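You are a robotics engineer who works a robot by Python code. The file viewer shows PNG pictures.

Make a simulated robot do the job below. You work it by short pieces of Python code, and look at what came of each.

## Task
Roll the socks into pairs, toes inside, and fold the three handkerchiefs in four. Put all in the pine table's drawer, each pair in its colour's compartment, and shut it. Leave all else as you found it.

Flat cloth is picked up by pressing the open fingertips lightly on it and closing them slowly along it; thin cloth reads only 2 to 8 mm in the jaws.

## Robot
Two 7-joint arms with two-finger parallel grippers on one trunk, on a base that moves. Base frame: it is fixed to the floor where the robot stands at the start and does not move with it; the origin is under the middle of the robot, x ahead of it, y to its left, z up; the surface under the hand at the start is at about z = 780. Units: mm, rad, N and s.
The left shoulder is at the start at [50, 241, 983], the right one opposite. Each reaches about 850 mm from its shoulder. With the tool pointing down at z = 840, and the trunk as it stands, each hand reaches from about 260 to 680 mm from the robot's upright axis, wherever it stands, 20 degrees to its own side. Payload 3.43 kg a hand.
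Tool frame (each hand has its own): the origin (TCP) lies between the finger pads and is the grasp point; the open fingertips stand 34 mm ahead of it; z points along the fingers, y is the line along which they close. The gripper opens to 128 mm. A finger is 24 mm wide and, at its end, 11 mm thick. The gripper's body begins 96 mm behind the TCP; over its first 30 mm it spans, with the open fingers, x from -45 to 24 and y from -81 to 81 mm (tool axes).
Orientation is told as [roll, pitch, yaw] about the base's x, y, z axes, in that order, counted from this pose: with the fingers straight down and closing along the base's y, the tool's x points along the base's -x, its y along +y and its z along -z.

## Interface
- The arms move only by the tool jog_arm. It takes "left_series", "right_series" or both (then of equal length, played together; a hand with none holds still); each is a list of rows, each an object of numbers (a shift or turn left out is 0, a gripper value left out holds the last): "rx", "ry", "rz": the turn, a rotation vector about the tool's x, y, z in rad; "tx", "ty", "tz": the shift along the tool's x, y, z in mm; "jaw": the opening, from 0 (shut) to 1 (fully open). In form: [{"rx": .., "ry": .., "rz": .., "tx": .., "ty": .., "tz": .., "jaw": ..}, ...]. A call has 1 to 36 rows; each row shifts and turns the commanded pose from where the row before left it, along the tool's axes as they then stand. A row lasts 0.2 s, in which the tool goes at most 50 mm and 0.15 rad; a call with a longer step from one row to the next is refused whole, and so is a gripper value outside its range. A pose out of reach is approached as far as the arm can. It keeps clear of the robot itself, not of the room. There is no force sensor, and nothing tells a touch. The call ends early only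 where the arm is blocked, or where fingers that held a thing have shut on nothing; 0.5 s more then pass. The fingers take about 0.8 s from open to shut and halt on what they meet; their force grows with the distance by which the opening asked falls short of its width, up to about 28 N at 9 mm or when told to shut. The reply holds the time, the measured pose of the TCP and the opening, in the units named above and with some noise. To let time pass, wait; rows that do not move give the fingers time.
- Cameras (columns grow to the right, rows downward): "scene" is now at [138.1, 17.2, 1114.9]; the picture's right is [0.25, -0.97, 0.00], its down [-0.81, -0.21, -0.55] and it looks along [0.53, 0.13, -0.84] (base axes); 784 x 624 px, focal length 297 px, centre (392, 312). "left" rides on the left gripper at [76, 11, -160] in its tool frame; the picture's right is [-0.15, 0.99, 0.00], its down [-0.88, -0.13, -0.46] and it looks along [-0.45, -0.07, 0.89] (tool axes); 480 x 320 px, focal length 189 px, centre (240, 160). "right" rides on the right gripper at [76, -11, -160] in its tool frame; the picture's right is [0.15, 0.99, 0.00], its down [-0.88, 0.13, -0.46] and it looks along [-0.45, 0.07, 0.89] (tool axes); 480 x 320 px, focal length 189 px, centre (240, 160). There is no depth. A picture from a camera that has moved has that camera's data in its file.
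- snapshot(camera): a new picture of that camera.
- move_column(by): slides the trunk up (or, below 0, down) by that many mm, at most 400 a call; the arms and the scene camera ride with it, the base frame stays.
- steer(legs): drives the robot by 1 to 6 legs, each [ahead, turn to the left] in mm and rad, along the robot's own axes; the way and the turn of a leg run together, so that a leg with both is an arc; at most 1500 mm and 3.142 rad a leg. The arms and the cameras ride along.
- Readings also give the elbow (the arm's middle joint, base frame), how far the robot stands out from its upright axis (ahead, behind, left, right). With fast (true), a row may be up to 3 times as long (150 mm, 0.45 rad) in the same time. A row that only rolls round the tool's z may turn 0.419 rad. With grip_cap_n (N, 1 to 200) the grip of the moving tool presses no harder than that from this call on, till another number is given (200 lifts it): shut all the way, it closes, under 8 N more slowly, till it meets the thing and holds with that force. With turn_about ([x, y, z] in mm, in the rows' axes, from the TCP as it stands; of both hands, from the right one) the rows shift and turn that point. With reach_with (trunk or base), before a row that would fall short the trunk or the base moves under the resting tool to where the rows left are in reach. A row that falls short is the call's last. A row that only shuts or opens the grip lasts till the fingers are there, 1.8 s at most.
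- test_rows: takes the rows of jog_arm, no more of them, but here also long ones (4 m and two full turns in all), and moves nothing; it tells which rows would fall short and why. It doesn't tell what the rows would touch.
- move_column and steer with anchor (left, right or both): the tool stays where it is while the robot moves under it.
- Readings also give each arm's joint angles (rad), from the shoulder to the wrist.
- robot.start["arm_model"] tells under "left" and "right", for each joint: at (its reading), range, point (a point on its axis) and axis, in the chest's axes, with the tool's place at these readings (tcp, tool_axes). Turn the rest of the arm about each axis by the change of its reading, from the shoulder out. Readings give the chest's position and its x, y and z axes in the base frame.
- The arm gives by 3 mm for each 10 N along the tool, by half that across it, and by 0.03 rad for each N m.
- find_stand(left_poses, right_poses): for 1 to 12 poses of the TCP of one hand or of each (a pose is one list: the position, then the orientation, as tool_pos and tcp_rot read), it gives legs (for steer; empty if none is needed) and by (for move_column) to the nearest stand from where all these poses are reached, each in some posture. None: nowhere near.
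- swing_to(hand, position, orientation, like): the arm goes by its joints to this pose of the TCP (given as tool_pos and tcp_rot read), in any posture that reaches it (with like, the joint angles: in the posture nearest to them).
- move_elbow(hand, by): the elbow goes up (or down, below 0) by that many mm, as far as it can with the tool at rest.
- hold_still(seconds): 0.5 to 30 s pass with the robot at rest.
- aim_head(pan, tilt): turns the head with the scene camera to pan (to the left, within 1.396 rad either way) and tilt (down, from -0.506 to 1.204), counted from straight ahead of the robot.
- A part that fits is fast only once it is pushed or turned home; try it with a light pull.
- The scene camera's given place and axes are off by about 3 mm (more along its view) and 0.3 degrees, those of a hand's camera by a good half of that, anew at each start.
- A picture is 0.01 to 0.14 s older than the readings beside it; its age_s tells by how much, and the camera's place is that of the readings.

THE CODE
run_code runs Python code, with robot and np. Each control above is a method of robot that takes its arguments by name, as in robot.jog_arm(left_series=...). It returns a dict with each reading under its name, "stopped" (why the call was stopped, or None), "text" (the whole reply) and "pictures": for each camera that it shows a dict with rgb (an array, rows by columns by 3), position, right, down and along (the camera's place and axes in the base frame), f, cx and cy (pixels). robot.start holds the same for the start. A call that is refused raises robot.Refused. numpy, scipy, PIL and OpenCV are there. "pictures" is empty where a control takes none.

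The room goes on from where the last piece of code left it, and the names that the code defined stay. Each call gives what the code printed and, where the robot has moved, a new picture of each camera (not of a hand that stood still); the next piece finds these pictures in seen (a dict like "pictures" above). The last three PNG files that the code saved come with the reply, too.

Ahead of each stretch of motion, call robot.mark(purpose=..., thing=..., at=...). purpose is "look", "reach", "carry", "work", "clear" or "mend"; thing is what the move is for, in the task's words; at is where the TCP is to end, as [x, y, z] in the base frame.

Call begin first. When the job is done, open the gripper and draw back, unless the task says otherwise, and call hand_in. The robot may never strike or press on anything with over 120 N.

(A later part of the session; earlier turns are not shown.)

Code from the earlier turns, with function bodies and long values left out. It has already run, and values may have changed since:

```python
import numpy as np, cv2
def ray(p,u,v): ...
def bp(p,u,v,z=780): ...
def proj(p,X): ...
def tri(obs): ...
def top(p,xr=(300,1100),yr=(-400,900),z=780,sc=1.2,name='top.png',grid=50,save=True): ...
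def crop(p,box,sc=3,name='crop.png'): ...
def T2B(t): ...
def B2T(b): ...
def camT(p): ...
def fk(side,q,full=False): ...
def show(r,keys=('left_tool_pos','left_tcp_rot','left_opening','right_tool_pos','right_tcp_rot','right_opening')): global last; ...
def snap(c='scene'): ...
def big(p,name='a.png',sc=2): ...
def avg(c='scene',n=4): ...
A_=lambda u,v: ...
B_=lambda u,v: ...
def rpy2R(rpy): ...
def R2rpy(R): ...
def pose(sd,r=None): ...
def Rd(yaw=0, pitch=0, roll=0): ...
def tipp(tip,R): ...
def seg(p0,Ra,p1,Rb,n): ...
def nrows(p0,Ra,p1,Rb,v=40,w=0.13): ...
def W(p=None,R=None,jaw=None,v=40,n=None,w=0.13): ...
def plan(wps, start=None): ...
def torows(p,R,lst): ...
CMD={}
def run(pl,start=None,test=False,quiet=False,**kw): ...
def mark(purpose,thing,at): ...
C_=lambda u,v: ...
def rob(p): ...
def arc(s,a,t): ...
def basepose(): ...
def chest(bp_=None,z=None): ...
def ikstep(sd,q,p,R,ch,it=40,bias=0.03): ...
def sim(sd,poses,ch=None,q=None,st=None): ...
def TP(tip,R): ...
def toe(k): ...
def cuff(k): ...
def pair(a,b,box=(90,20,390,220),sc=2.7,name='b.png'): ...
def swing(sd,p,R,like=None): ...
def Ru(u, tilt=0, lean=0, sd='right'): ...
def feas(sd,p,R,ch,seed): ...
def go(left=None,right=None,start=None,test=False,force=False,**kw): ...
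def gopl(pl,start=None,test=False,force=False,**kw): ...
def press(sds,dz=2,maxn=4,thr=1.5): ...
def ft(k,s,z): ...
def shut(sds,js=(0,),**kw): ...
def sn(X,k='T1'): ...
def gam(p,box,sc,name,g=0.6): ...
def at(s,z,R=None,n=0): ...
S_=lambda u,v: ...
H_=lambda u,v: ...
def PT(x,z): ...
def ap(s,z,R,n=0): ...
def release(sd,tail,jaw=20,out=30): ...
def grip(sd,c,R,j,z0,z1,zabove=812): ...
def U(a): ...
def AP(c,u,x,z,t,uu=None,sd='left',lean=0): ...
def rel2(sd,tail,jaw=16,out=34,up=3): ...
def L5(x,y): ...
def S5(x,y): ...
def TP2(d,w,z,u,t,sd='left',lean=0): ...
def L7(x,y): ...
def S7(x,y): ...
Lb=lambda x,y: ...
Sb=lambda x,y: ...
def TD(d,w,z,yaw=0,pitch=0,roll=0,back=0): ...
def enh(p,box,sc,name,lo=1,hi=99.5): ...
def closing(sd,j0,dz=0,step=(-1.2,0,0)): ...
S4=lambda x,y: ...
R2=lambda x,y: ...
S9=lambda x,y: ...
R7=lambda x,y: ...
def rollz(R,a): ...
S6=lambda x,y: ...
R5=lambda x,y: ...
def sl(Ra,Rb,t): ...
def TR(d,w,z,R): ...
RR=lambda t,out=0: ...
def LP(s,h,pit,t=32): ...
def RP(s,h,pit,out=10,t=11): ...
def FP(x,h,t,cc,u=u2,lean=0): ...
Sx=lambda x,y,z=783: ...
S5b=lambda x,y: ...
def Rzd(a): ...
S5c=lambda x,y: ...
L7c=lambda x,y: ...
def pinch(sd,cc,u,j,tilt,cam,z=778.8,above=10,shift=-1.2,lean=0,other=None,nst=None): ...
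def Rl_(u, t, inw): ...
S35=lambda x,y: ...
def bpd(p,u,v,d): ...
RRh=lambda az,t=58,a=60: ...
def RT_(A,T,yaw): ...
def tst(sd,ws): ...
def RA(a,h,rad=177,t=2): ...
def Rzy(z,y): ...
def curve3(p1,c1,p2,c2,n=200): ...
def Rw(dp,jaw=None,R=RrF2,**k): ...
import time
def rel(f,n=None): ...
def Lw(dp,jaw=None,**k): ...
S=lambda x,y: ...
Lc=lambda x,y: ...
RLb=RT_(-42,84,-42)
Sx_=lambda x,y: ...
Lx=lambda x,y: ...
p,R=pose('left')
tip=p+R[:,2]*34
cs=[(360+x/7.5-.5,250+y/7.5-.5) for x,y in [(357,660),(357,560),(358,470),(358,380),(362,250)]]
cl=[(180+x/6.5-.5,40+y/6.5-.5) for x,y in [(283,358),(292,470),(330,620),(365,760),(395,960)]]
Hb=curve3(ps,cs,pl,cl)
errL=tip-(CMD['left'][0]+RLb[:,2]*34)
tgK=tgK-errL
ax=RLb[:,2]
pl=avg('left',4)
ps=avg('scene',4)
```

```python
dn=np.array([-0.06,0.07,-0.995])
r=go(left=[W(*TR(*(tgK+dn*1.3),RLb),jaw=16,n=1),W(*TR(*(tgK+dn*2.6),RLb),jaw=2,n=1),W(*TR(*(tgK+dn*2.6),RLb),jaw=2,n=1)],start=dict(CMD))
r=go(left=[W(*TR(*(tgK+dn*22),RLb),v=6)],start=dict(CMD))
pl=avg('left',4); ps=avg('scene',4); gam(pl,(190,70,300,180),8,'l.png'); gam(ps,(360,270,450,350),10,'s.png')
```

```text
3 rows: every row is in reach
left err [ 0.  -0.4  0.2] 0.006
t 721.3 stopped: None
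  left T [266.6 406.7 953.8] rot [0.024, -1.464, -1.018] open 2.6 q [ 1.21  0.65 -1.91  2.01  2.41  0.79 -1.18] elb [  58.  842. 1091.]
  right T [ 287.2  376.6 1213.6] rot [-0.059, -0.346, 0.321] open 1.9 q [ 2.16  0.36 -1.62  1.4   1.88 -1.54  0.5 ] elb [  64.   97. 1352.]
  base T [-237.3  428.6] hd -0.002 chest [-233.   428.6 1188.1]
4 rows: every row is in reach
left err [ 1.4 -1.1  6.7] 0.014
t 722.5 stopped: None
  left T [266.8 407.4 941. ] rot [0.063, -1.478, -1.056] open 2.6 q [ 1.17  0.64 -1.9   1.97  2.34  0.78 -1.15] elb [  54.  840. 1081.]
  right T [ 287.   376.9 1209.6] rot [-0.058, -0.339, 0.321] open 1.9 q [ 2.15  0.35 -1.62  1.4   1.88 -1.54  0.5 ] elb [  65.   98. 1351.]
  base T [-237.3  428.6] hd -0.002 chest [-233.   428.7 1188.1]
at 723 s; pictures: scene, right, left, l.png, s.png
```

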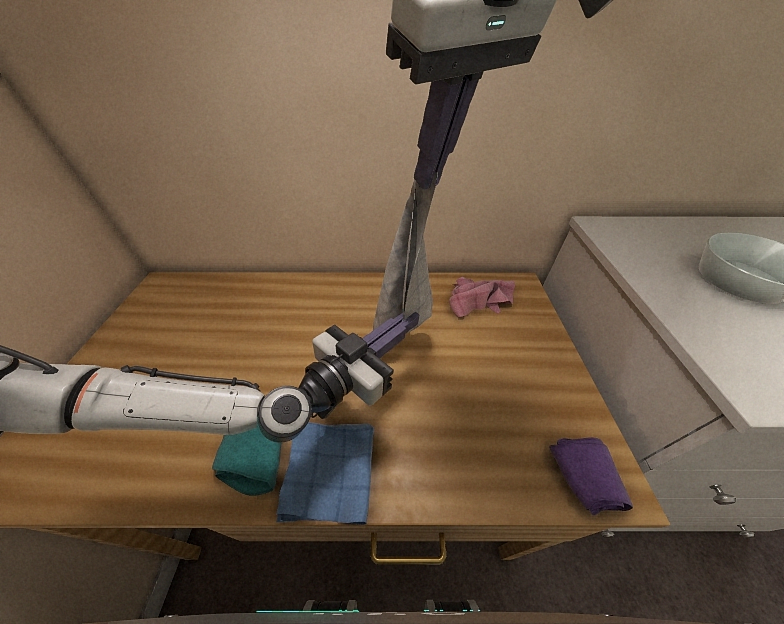

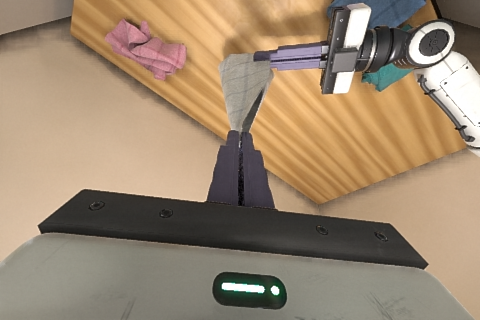

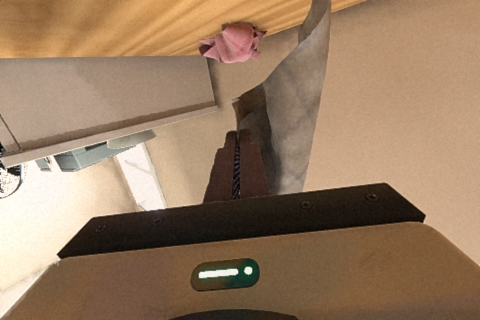

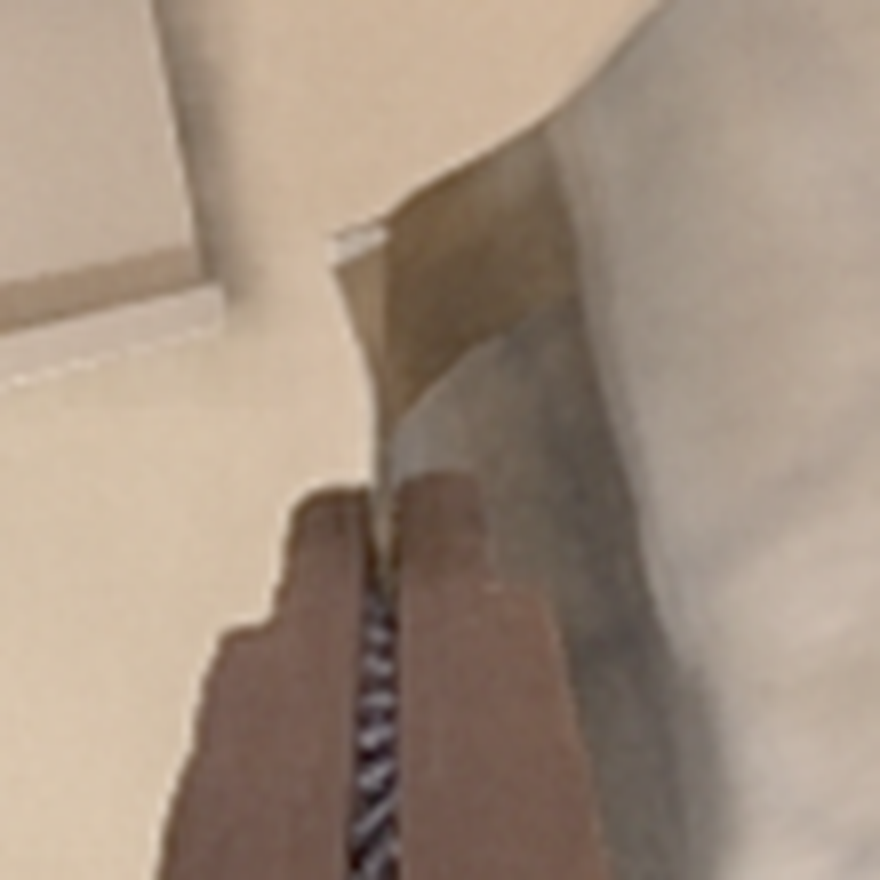

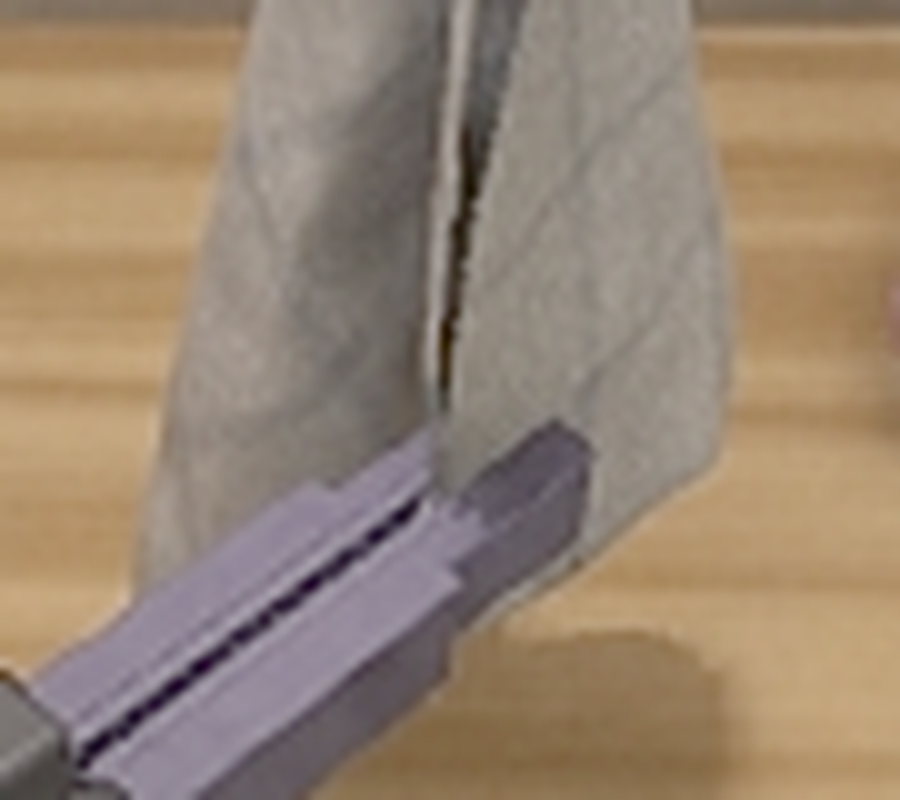

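```python
r=go(left=[W(*TR(*(tgK+dn*30),RLb),v=4)],start=dict(CMD))
print((pose('right')[0]-CMD['right'][0]).round(1))
pl=avg('left',4); gam(pl,(190,70,300,180),8,'l.png')
```

```text
2 rows: every row is in reach
left err [ 2.4 -1.4  9.9] 0.021
t 724.9 stopped: None
  left T [267.3 407.7 936.3] rot [0.087, -1.485, -1.079] open 2.6 q [ 1.15  0.64 -1.9   1.96  2.31  0.78 -1.13] elb [  54.  838. 1076.]
  right T [ 287.3  377.1 1208.1] rot [-0.056, -0.335, 0.321] open 1.9 q [ 2.15  0.35 -1.62  1.4   1.88 -1.54  0.5 ] elb [  65.   98. 1350.]
  base T [-237.3  428.6] hd -0.002 chest [-233.   428.6 1188.1]
[-0.   0.6 -5.8]
at 725 s; pictures: scene, left, l.png
```

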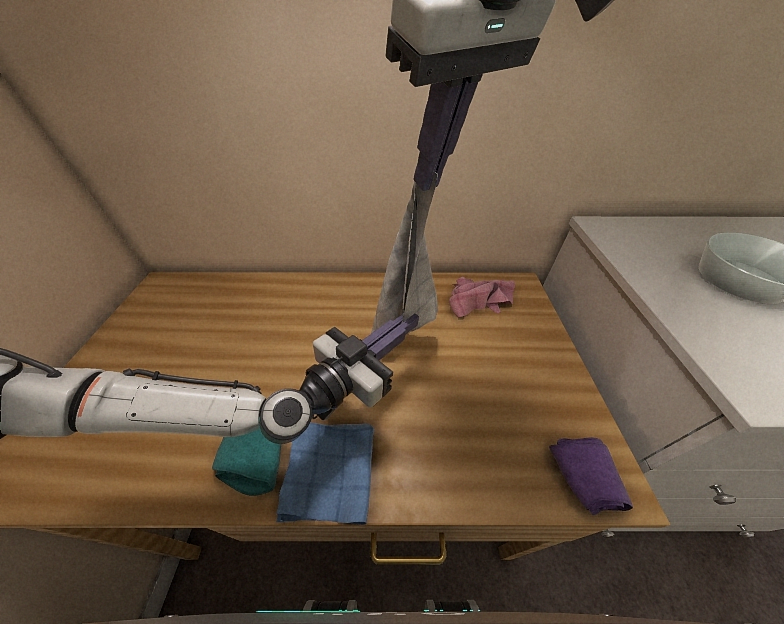

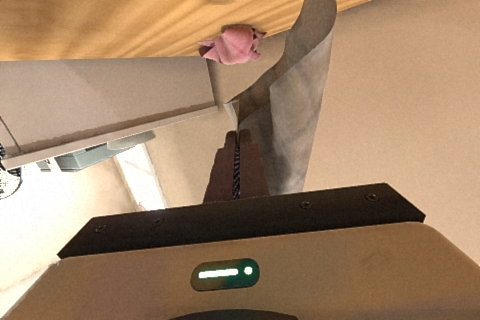

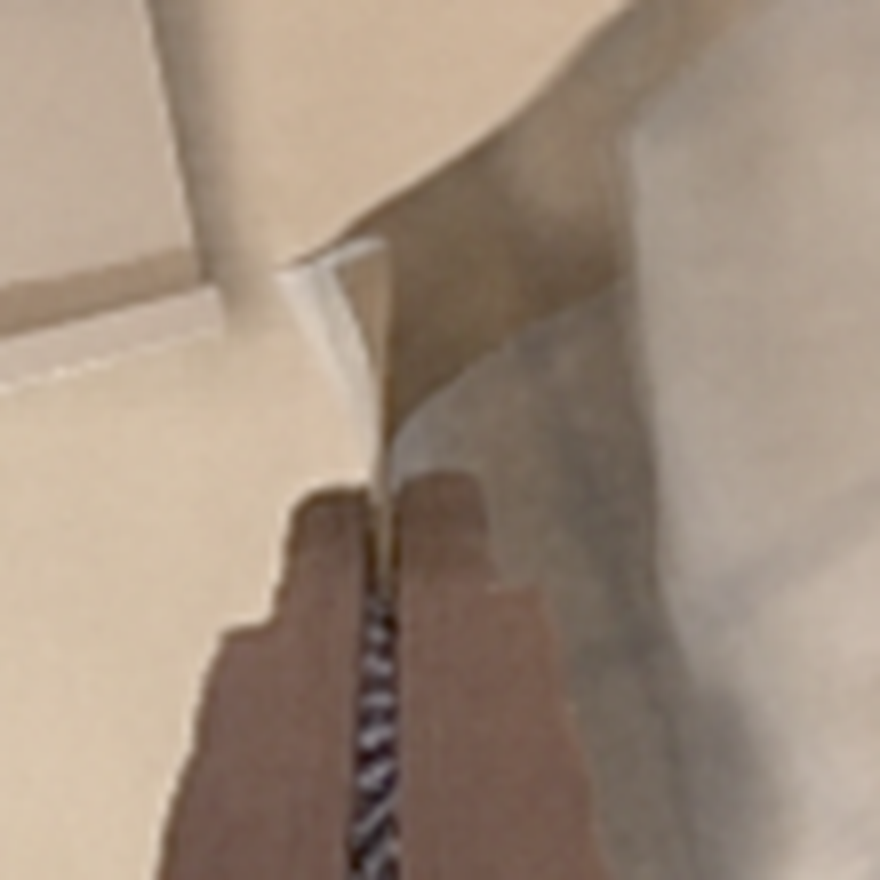

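```python
r=go(left=[W(*TR(*(tgK+dn*12),RLb),v=7)],start=dict(CMD))
r=go(left=[W(*TR(*(tgK+dn*13.5),RLb),jaw=0,n=1),W(*TR(*(tgK+dn*32),RLb),v=5)],start=dict(CMD),grip_cap_n=2)
print((pose('right')[0]-CMD['right'][0]).round(1))
pl=avg('left',4); gam(pl,(190,70,300,180),8,'l.png')
```

```text
3 rows: every row is in reach
left err [ 0.8 -0.8  2.1] 0.007
t 728.6 stopped: None
  left T [266.8 407.  946.4] rot [0.044, -1.47, -1.037] open 2.6 q [ 1.18  0.65 -1.9   1.99  2.38  0.78 -1.17] elb [  56.  840. 1085.]
  right T [ 287.5  376.8 1213.8] rot [-0.058, -0.347, 0.319] open 1.9 q [ 2.16  0.36 -1.61  1.4   1.87 -1.54  0.5 ] elb [  64.   97. 1352.]
  base T [-237.3  428.6] hd -0.002 chest [-233.1  428.6 1188.1]
5 rows: every row is in reach
left err [ 0.5 -0.4  2.3] 0.004
t 730.0 stopped: None
  left T [265.3 408.8 926.7] rot [-0.003, -1.468, -0.99] open 2.6 q [ 1.14  0.64 -1.9   1.95  2.31  0.78 -1.13] elb [  51.  839. 1073.]
  right T [ 287.3  376.7 1212.7] rot [-0.057, -0.344, 0.321] open 1.9 q [ 2.16  0.35 -1.62  1.4   1.88 -1.54  0.5 ] elb [  64.   97. 1352.]
  base T [-237.3  428.6] hd -0.002 chest [-233.   428.6 1188.1]
[-0.   0.2 -1.2]
at 730 s; pictures: scene, right, left, l.png
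```

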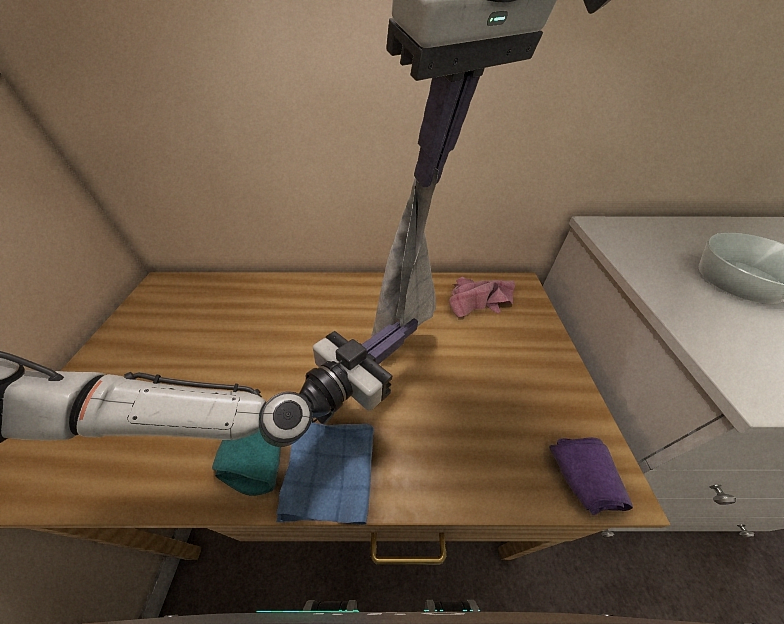

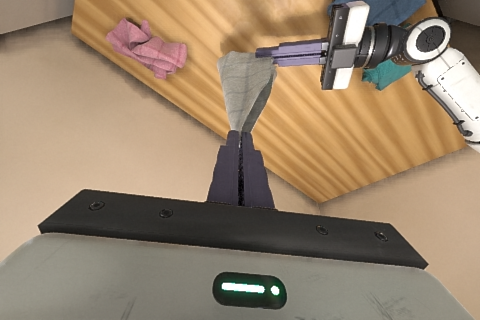

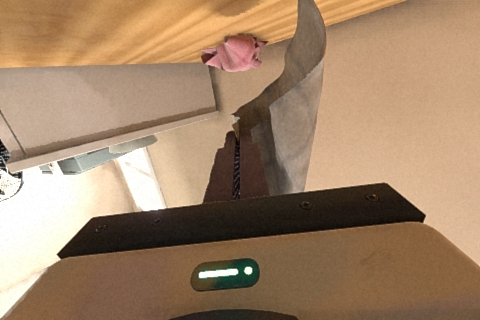

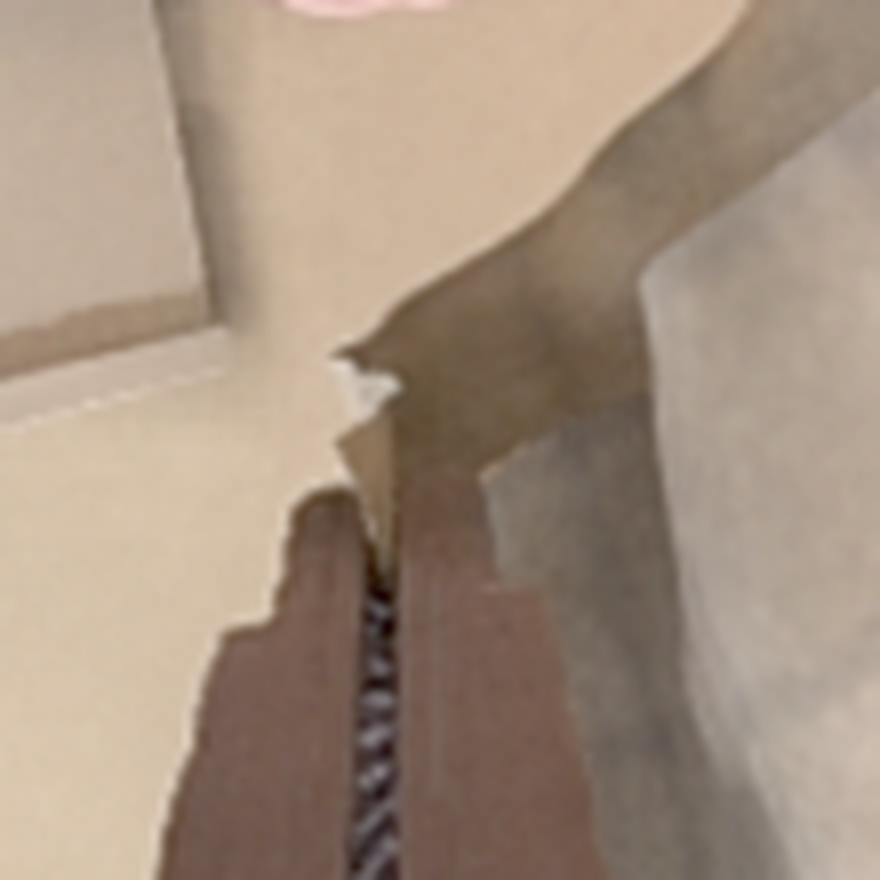

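```python
r=go(left=[W(*TR(*(tgK+dn*44),RLb),v=5),W(*TR(*(tgK+dn*43-ax*3),RLb),jaw=30,n=1),W(*TR(*(tgK+dn*40-ax*14),RLb),n=3)],start=dict(CMD))
time.sleep(1.0)
pl=avg('left',5); ps=avg('scene',5); gam(pl,(190,80,300,200),8,'l.png'); gam(ps,(360,270,450,350),10,'s.png')
```

```text
7 rows: every row is in reach
left err [ 0.3 -0.3  0. ] 0.004
t 733.8 stopped: None
  left T [254.2 418.8 917.9] rot [0.0, -1.468, -0.993] open 29.6 q [ 1.1   0.67 -1.91  1.97  2.26  0.78 -1.12] elb [  43.  847. 1068.]
  right T [ 287.2  376.5 1213.8] rot [-0.059, -0.346, 0.321] open 1.9 q [ 2.16  0.36 -1.62  1.4   1.87 -1.54  0.5 ] elb [  64.   97. 1352.]
  base T [-237.3  428.6] hd -0.002 chest [-233.   428.6 1188.1]
at 736 s; pictures: scene, left, l.png, s.png
```

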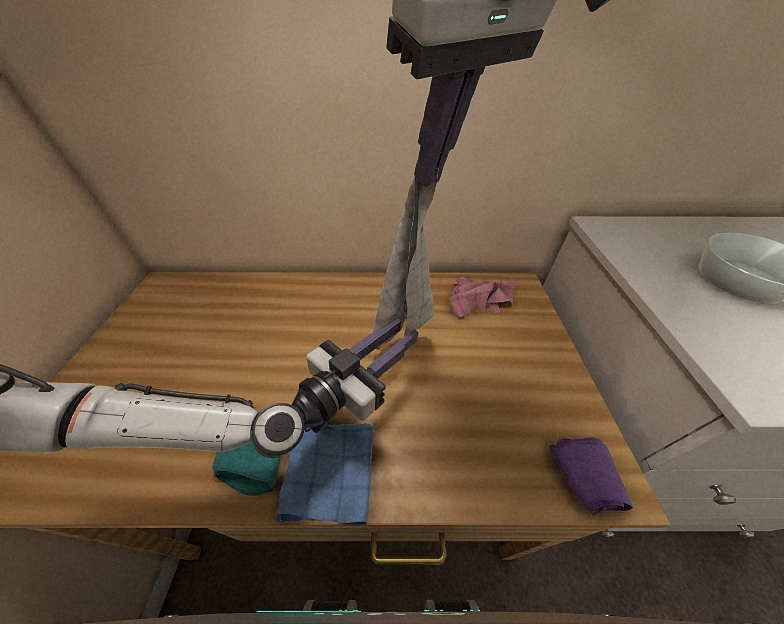

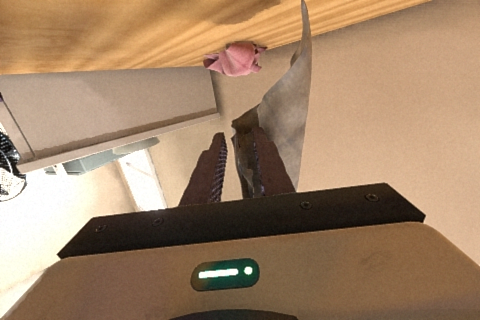

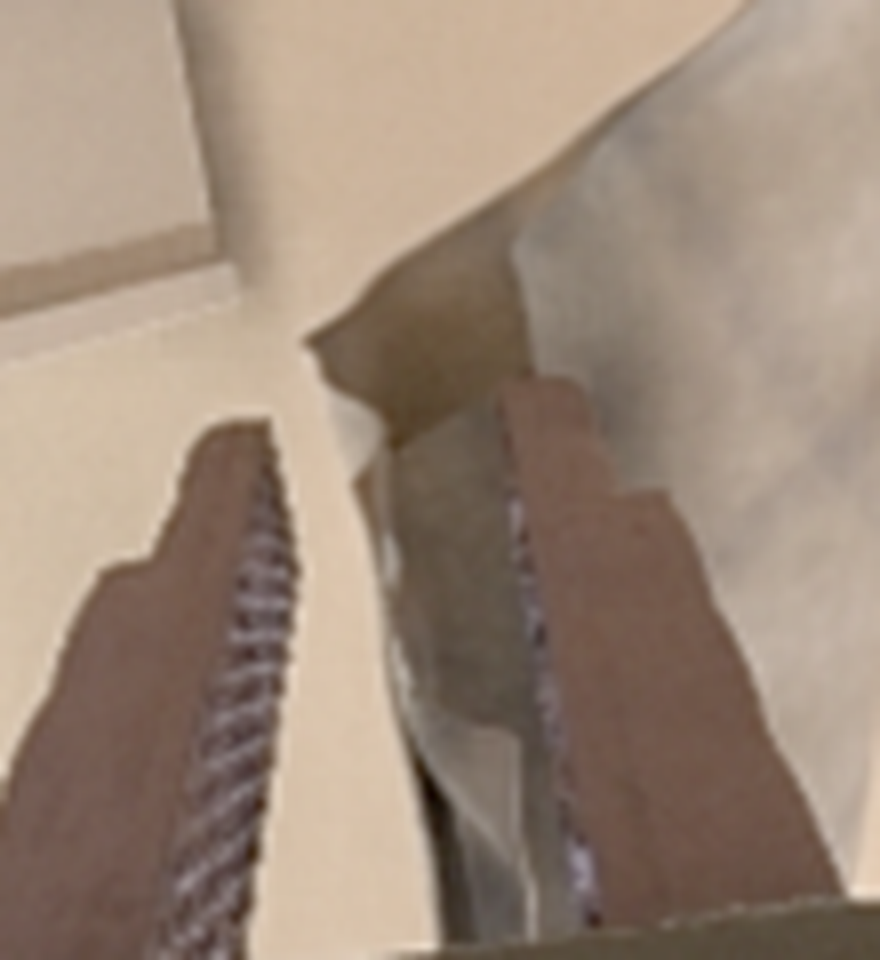

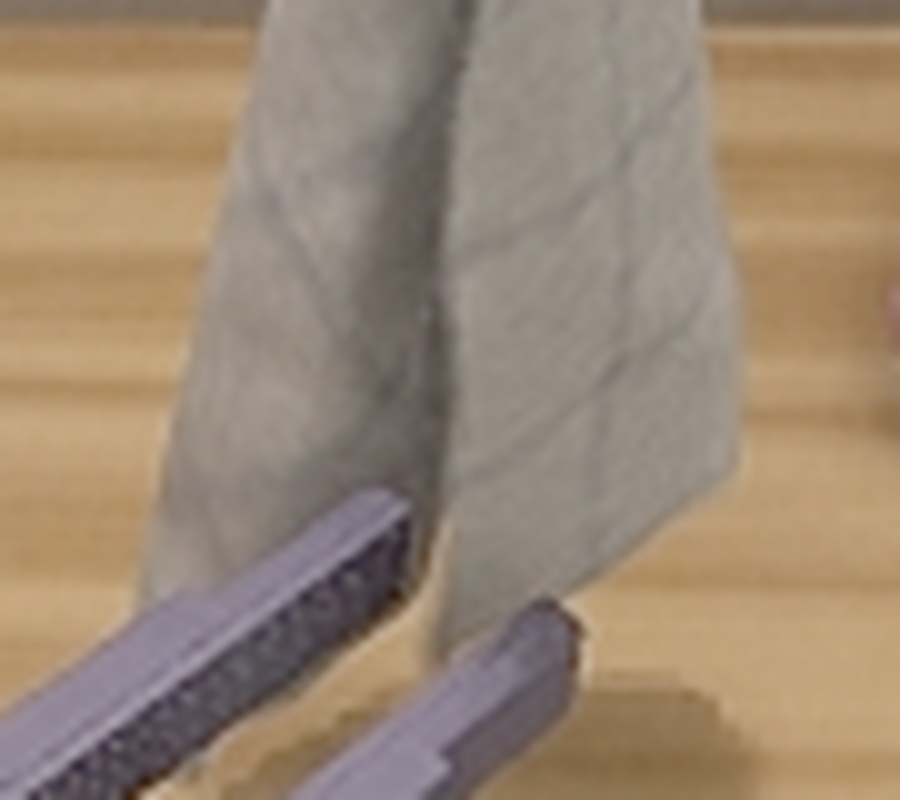

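```python
Bc=tri([(ps,403,337),(pl,234.1,140.1)]); print(Bc)
p,R=pose('left'); tip=p+R[:,2]*34; print(((Bc[0]-tip)@R).round(1))
for z in (925,935,945,955):
    X=bp(pl,190+520/8-.5,80+735/8-.5,z); print(X.round(),((X-tip)@R).round(),proj(ps,X).round(1))
```

```text
(array([266.64391746, 405.20575478, 907.98046646]), [array([0.5, 0.5]), array([1.2, 0.4])])
[  8.   -1.7 -14.8]
[245. 445. 925.] [ -5.  13. -59.] [381.6 340.9]
[261. 430. 935.] [-17.  13. -38.] [389.8 330.2]
[277. 416. 945.] [-29.  13. -18.] [397.8 319.8]
[293. 402. 955.] [-41.  14.   2.] [405.7 309.4]
at 736 s; pictures: none, as the robot has not moved
```

```python
RLc=RT_(-42,90,-42); ax=RLc[:,2]
tgB=Bc[0]+np.array([0,0,10])+ax*23+RLc[:,1]*1.5
mark('reach','white handkerchief',tipp(tgB,RLc))
r=go(left=[W(*TR(*(tgB-ax*2.6),RLc),n=2),W(*TR(*(tgB-ax*1.3),RLc),jaw=14,n=1),W(*TR(*tgB,RLc),jaw=0,n=1),W(*TR(*tgB,RLc),jaw=0,n=1)],start=dict(CMD),grip_cap_n=200)
print(np.linalg.norm(tgB-np.array([298,381,1182])))
# spread plan
R0p=np.array([298,381,1182.]); R1p=np.array([175,302,1100.]); v0=tgB-R0p; v1=np.array([0,250,0.])
RRs2=RT_(100,18,-55); RLs2=RT_(-80,22,-95)
fs=[0.3,0.55,0.8,1]
RLk=[RT_(-66,74,-66),RT_(-82,60,-84),RT_(-82,40,-90),RLs2]
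wr=[W(*TR(*(R0p+(R1p-R0p)*f),sl(CMD['right'][1],RRs2,f)),v=30,n=4) for f in fs]
wl=[W(*TR(*(R0p+(R1p-R0p)*f+rel(f,250 if f==1 else 252)),R),v=30) for f,R in zip(fs,RLk)]
sim('left',[(w['p'],w['R']) for w in wl]); sim('right',[(w['p'],w['R']) for w in wr])
r=go(left=wl,right=wr,start=dict(CMD),test=True)
```

```text
5 rows: every row is in reach
left err [-0.  -0.3  0.2] 0.004
t 737.1 stopped: None
  left T [259.5 413.4 918.2] rot [-1.668, -1.569, 0.675] open 1.9 q [ 1.03  0.64 -1.88  1.88  2.06  0.81 -0.99] elb [  39.  839. 1049.]
  right T [ 287.2  376.6 1213.7] rot [-0.059, -0.346, 0.321] open 1.9 q [ 2.16  0.36 -1.62  1.4   1.87 -1.54  0.5 ] elb [  64.   97. 1352.]
  base T [-237.3  428.6] hd -0.002 chest [-233.   428.6 1188.1]
264.53876344348816
   [237. 507. 946.] q [ 1.58  0.99 -2.2   1.95  0.96  0.31  0.31] bad 0.2 elb [   2.  919. 1178.]
   [218. 561. 994.] q [ 2.1   0.98 -2.52  1.88  0.01  0.6   1.3 ] bad 0.2 elb [ -15.  919. 1267.]
   [ 193.  580. 1066.] q [ 2.47  0.95 -2.5   2.   -0.57  0.79  2.  ] bad 0.2 elb [ -52.  914. 1328.]
   [ 173.  565. 1132.] q [ 2.64  0.71 -2.38  1.94 -0.63  1.06  2.24] bad 0.1 elb [ -53.  861. 1396.]
   [ 255.  353. 1191.] q [ 2.16  0.43 -1.65  1.48  1.99 -1.59  0.97] bad 0.0 elb [  59.   75. 1347.]
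   [ 228.  332. 1170.] q [ 2.15  0.53 -1.67  1.57  2.08 -1.58  1.34] bad 0.0 elb [  51.   48. 1337.]
   [ 200.  310. 1149.] q [ 2.13  0.66 -1.7   1.69  2.16 -1.54  1.7 ] bad 0.0 elb [  36.   12. 1321.]
   [ 177.  292. 1132.] q [ 2.11  0.79 -1.72  1.8   2.2  -1.48  1.97] bad 0.0 elb [  16.  -20. 1305.]
16 rows: every row is in reach
at 737 s; pictures: scene, left
```

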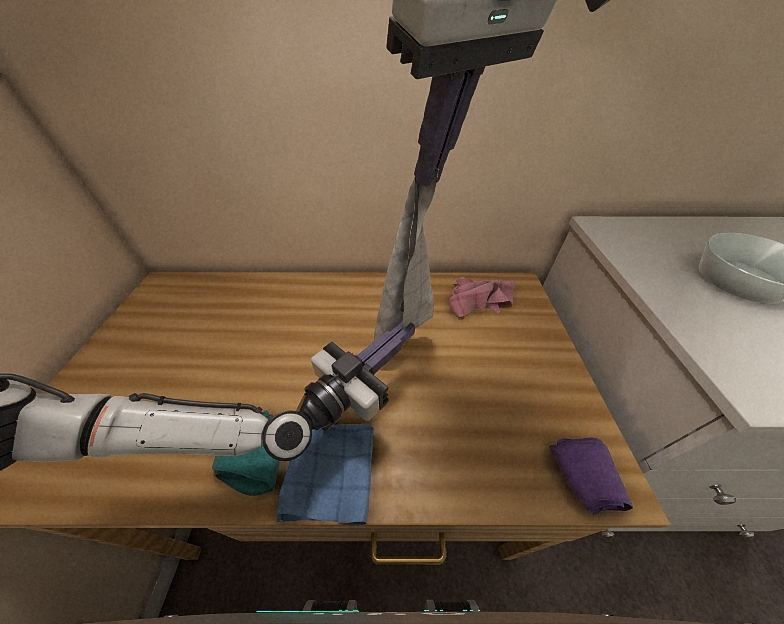

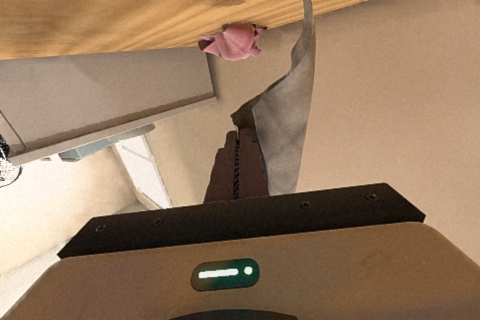

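```python
import io,contextlib
def simq(sd,ws):
    with contextlib.redirect_stdout(io.StringIO()): return sim(sd,[(w['p'],w['R']) for w in ws])
RRs2=RT_(88,56,-72)
fs=[0.15,0.33,0.55,0.8,1]
for k in [((-58,88),(-74,80)),((-62,86),(-80,76)),((-56,84),(-72,76)),((-66,88),(-84,80))]:
    RLk=[RT_(k[0][0],k[0][1],k[0][0]),RT_(k[1][0],k[1][1],k[1][0]),RT_(-84,62,-86),RT_(-82,40,-90),RLs2]
    wl=[W(*TR(*(R0p+(R1p-R0p)*f+rel(f,252)),R),v=30) for f,R in zip(fs,RLk)]
    print(k,simq('left',wl).round(2),tst('left',wl)[1][:60])
wr=[W(*TR(*(R0p+(R1p-R0p)*f),sl(CMD['right'][1],RRs2,f)),v=30,n=3) for f in fs]
print(simq('right',wr).round(2))
```

```text
((-58, 88), (-74, 80)) [ 2.65  0.72 -2.38  1.94 -0.63  1.06  2.23] every row is in reach
((-62, 86), (-80, 76)) [ 2.65  0.72 -2.38  1.94 -0.63  1.06  2.23] every row is in reach
((-56, 84), (-72, 76)) [ 2.65  0.72 -2.38  1.94 -0.63  1.06  2.23] every row is in reach
((-66, 88), (-84, 80)) [ 2.65  0.72 -2.38  1.94 -0.63  1.06  2.23] every row is in reach
[ 1.72  1.25 -1.54  1.96  2.45 -1.07  1.82]
at 739 s; pictures: scene, left
```

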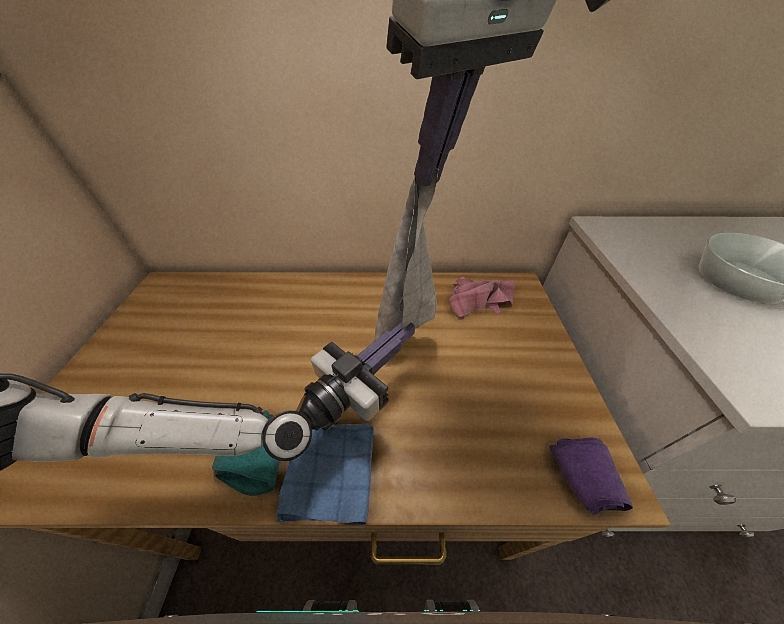

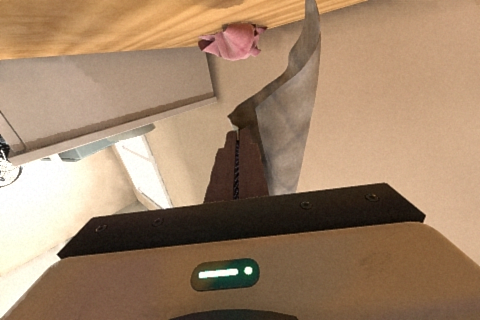

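```python
res=[]
for A1,T1 in [(-50,80),(-56,76),(-60,80),(-48,72)]:
  for A2,T2 in [(-56,60),(-62,66),(-60,54),(-66,60),(-52,56)]:
    RLk=[RT_(A1,T1,A1),RT_(A2,T2,A2),RT_(-76,48,-80),RT_(-82,34,-90),RLs2]
    wl=[W(*TR(*(R0p+(R1p-R0p)*f+rel(f,252)),R),v=30) for f,R in zip(fs,RLk)]
    q=simq('left',wl); print((A1,T1,A2,T2),q.round(2))
```

```text
(-50, 80, -56, 60) [ 2.56  0.77 -2.26  1.94  2.42 -1.12 -0.83]
(-50, 80, -62, 66) [ 2.32  0.87 -1.95  1.94  2.24 -1.26 -0.69]
(-50, 80, -60, 54) [ 2.57  0.77 -2.27  1.94  2.43 -1.11 -0.84]
(-50, 80, -66, 60) [ 2.42  0.84 -2.07  1.94  2.3  -1.2  -0.74]
(-50, 80, -52, 56) [ 2.58  0.76 -2.29  1.94  2.44 -1.1  -0.85]
(-56, 76, -56, 60) [ 2.54  0.78 -2.24  1.94  2.4  -1.13 -0.82]
(-56, 76, -62, 66) [ 2.26  0.88 -1.87  1.94  2.2  -1.29 -0.66]
(-56, 76, -60, 54) [ 2.55  0.78 -2.25  1.94  2.41 -1.12 -0.82]
(-56, 76, -66, 60) [ 2.35  0.86 -1.98  1.94  2.25 -1.24 -0.7 ]
(-56, 76, -52, 56) [ 2.58  0.76 -2.29  1.94  2.44 -1.1  -0.85]
(-60, 80, -56, 60) [ 2.5   0.81 -2.18  1.94  2.36 -1.15 -0.79]
(-60, 80, -62, 66) [ 1.95  0.91 -1.49  1.94  2.05 -1.46 -0.55]
(-60, 80, -60, 54) [ 2.5   0.81 -2.18  1.94  2.36 -1.16 -0.78]
(-60, 80, -66, 60) [ 2.62  0.74 -2.34  1.94 -0.67  1.08  2.26]
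(-60, 80, -52, 56) [ 2.58  0.76 -2.29  1.94  2.44 -1.1  -0.85]
(-48, 72, -56, 60) [ 2.57  0.77 -2.27  1.94  2.42 -1.11 -0.84]
(-48, 72, -62, 66) [ 2.47  0.82 -2.14  1.94  2.34 -1.17 -0.77]
(-48, 72, -60, 54) [ 2.58  0.77 -2.28  1.94  2.43 -1.11 -0.84]
(-48, 72, -66, 60) [ 2.54  0.78 -2.24  1.94  2.4  -1.13 -0.82]
(-48, 72, -52, 56) [ 2.58  0.76 -2.29  1.94  2.44 -1.1  -0.85]
at 739 s; pictures: none, as the robot has not moved
```

```python
RLk=[RT_(-53,78,-53),RT_(-61,63,-61),RT_(-76,48,-80),RT_(-82,34,-90),RLs2]
wl=[W(*TR(*(R0p+(R1p-R0p)*f+rel(f,252)),R),v=25) for f,R in zip(fs,RLk)]
mark('work','white handkerchief',(173,565,1132))
r=go(left=wl,right=wr,start=dict(CMD))
time.sleep(1.0)
ps=avg('scene',5); enh(ps,(250,240,540,470),3.4,'s.png')
```

```text
19 rows: every row is in reach
left err [ 0.  -0.5  0.6] 0.004
right err [ 0.6 -0.5 -1. ] 0.007
t 743.2 stopped: None
  left T [ 172.8  566.  1132.1] rot [0.106, -0.367, -1.937] open 1.9 q [ 2.37  0.86 -2.    1.95  2.26 -1.24 -0.7 ] elb [ -25.  892. 1337.]
  right T [ 174.6  273.3 1118. ] rot [0.478, 0.894, -1.274] open 1.9 q [ 1.86  1.25 -1.71  1.96  2.5  -1.04  1.76] elb [ -72. -101. 1219.]
  base T [-237.3  428.6] hd -0.002 chest [-233.   428.5 1188.4]
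at 745 s; pictures: scene, right, left, s.png
```

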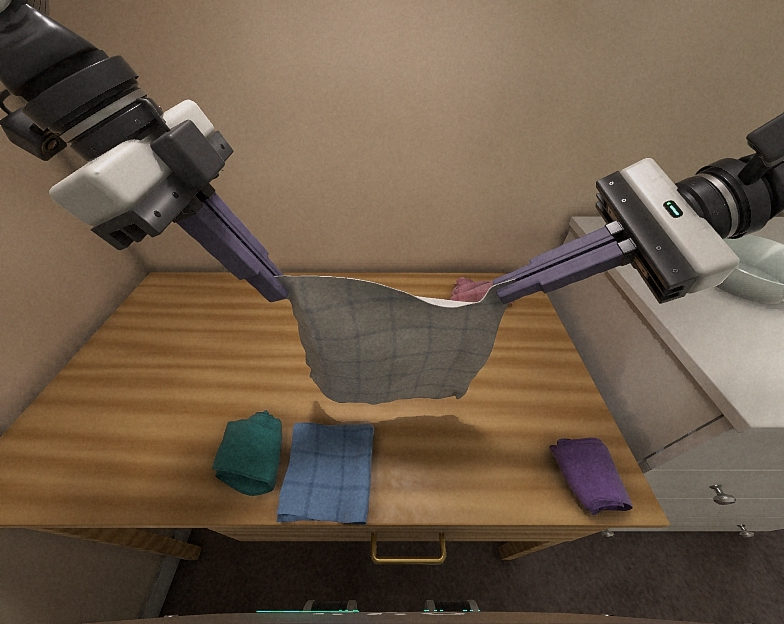

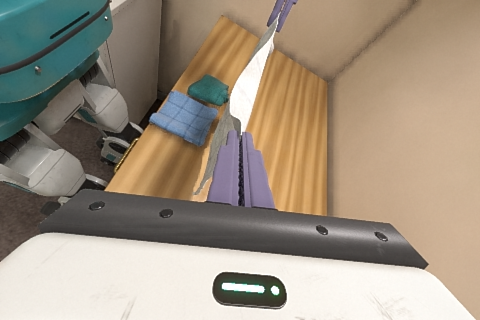

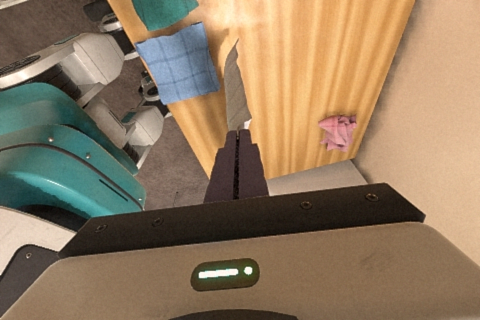

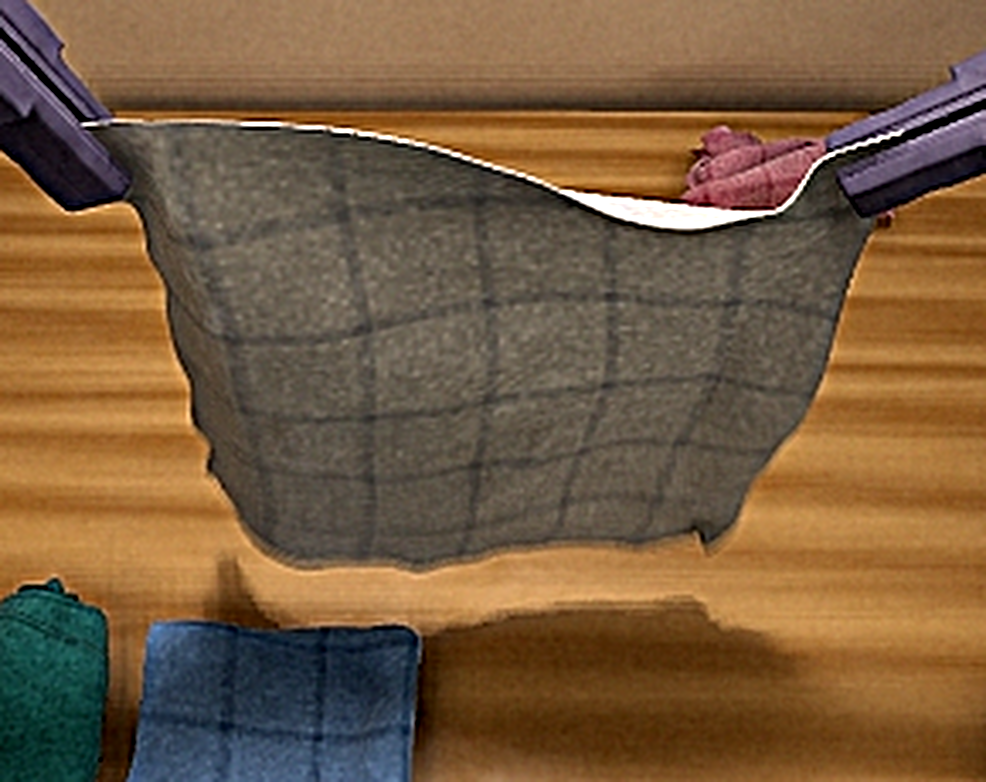

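```python
RL1=RT_(-78,22,-86); RR1=RT_(84,54,-66)
RL2=RT_(-60,25,-95); RR2=RT_(72,50,-55)
path=[(150,1088),(168,1064),(205,1030),(255,992)]
wl=[W(*TR(d,559,z,R),v=17) for (d,z),R in zip(path,[RL1,RL1,sl(RL1,RL2,.5),RL2])]
wr=[W(*TR(d,299,z+2,R),v=17) for (d,z),R in zip(path,[RR1,RR1,sl(RR1,RR2,.5),RR2])]
r=go(left=wl,right=wr,start=dict(CMD))
ps=avg('scene',6); enh(ps,(260,250,520,450),3.8,'s.png'); top(ps,(130,330),(240,620),782,2.6,'t.png')
```

```text
11 rows: every row is in reach
left err [-0.1 -0.4 -0.6] 0.004
right err [ 1.   0.9 -0.4] 0.003
t 747.9 stopped: None
  left T [ 247.7  571.1 1022.2] rot [0.26, -0.356, -1.964] open 1.9 q [ 2.14  0.82 -2.14  1.92  1.95 -0.9  -0.74] elb [  13.  884. 1301.]
  right T [ 247.9  275.2 1015.5] rot [0.761, 0.477, -1.019] open 1.9 q [ 1.7   1.14 -1.8   1.91  2.17 -0.73  1.42] elb [ -38.  -86. 1204.]
  base T [-237.3  428.6] hd -0.002 chest [-233.1  428.8 1189.4]
at 748 s; pictures: scene, right, left, s.png, t.png
```

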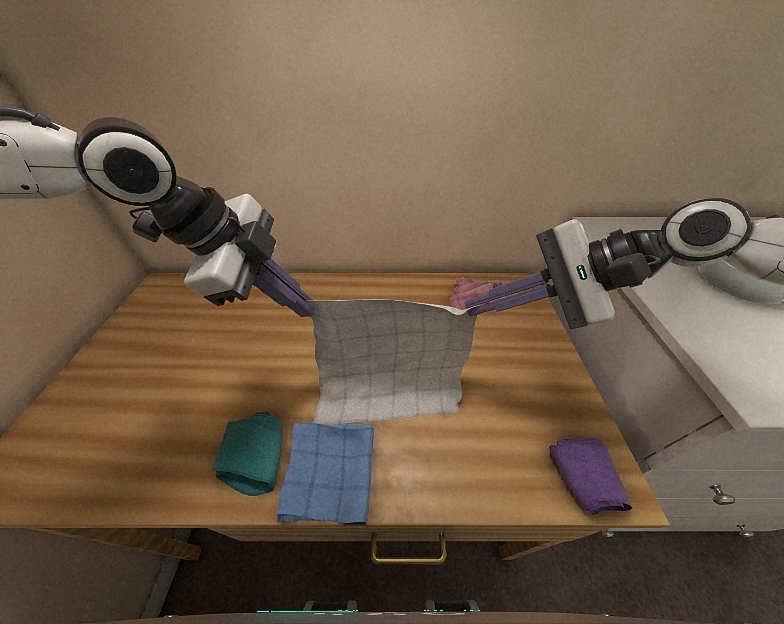

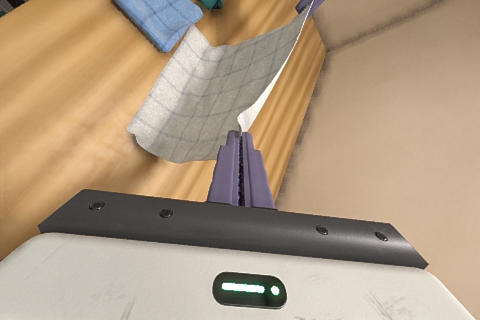

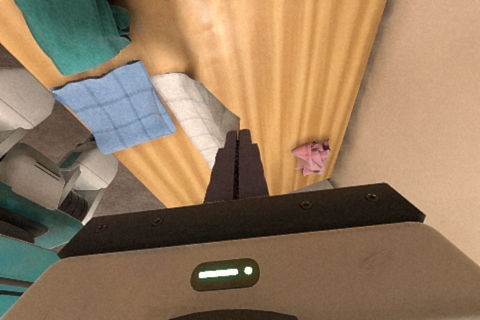

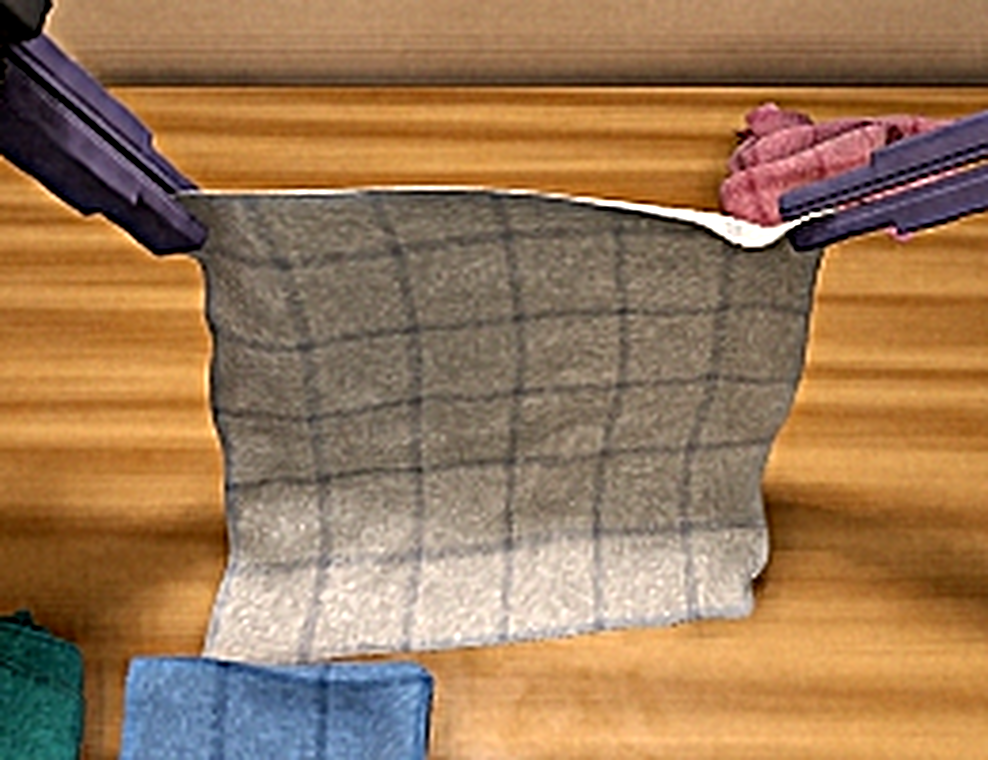

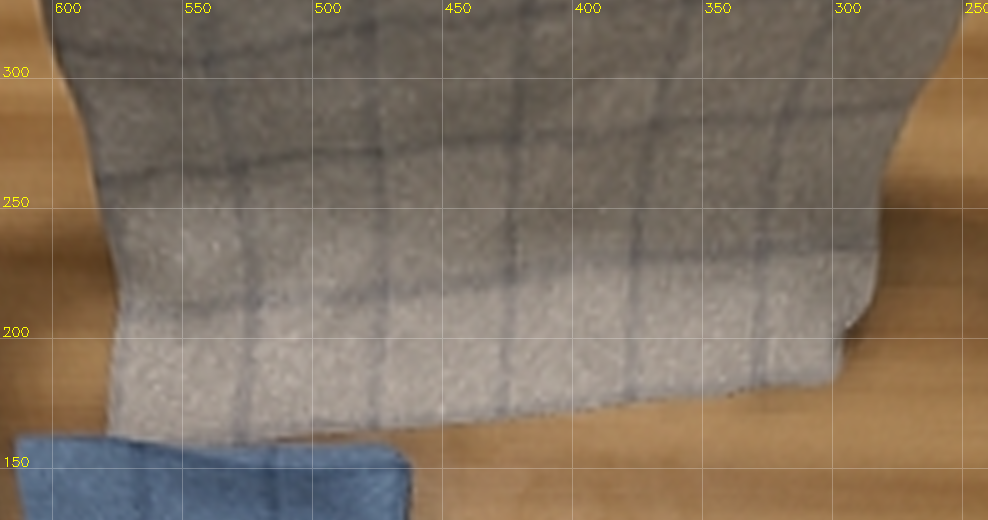

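```python
RL3=RT_(-35,32,-108); RR3=RT_(58,44,-38)
pl_=[(330,558,925),(400,558,868),(446,558,834)]; pr_=[(322,298,925),(384,298,868),(424,298,834)]
fs=[0.4,0.8,1]
wl=[W(*TR(*p,sl(RL2,RL3,f)),v=24) for p,f in zip(pl_,fs)]
wr=[W(*TR(*p,sl(RR2,RR3,f)),v=24) for p,f in zip(pr_,fs)]
r=go(left=wl,right=wr,start=dict(CMD))
ps=avg('scene',6); top(ps,(130,540),(220,660),782,2.3,'s.png')
```

```text
12 rows: every row is in reach
left err [-0.6 -0.7 -0.4] 0.004
right err [ 1.1  1.8 -0.5] 0.004
t 751.4 stopped: None
  left T [430.6 567.7 862.4] rot [0.538, -0.159, -2.182] open 1.9 q [ 1.62  0.46 -2.11  1.2   1.77 -0.55 -1.18] elb [ 103.  791. 1192.]
  right T [412.5 279.8 858. ] rot [0.768, 0.072, -0.887] open 1.9 q [ 1.34  0.64 -1.7   1.13  2.12 -0.63  0.79] elb [  69.   18. 1125.]
  base T [-237.3  428.6] hd -0.002 chest [-233.1  428.7 1188.2]
at 752 s; pictures: scene, right, left, s.png
```

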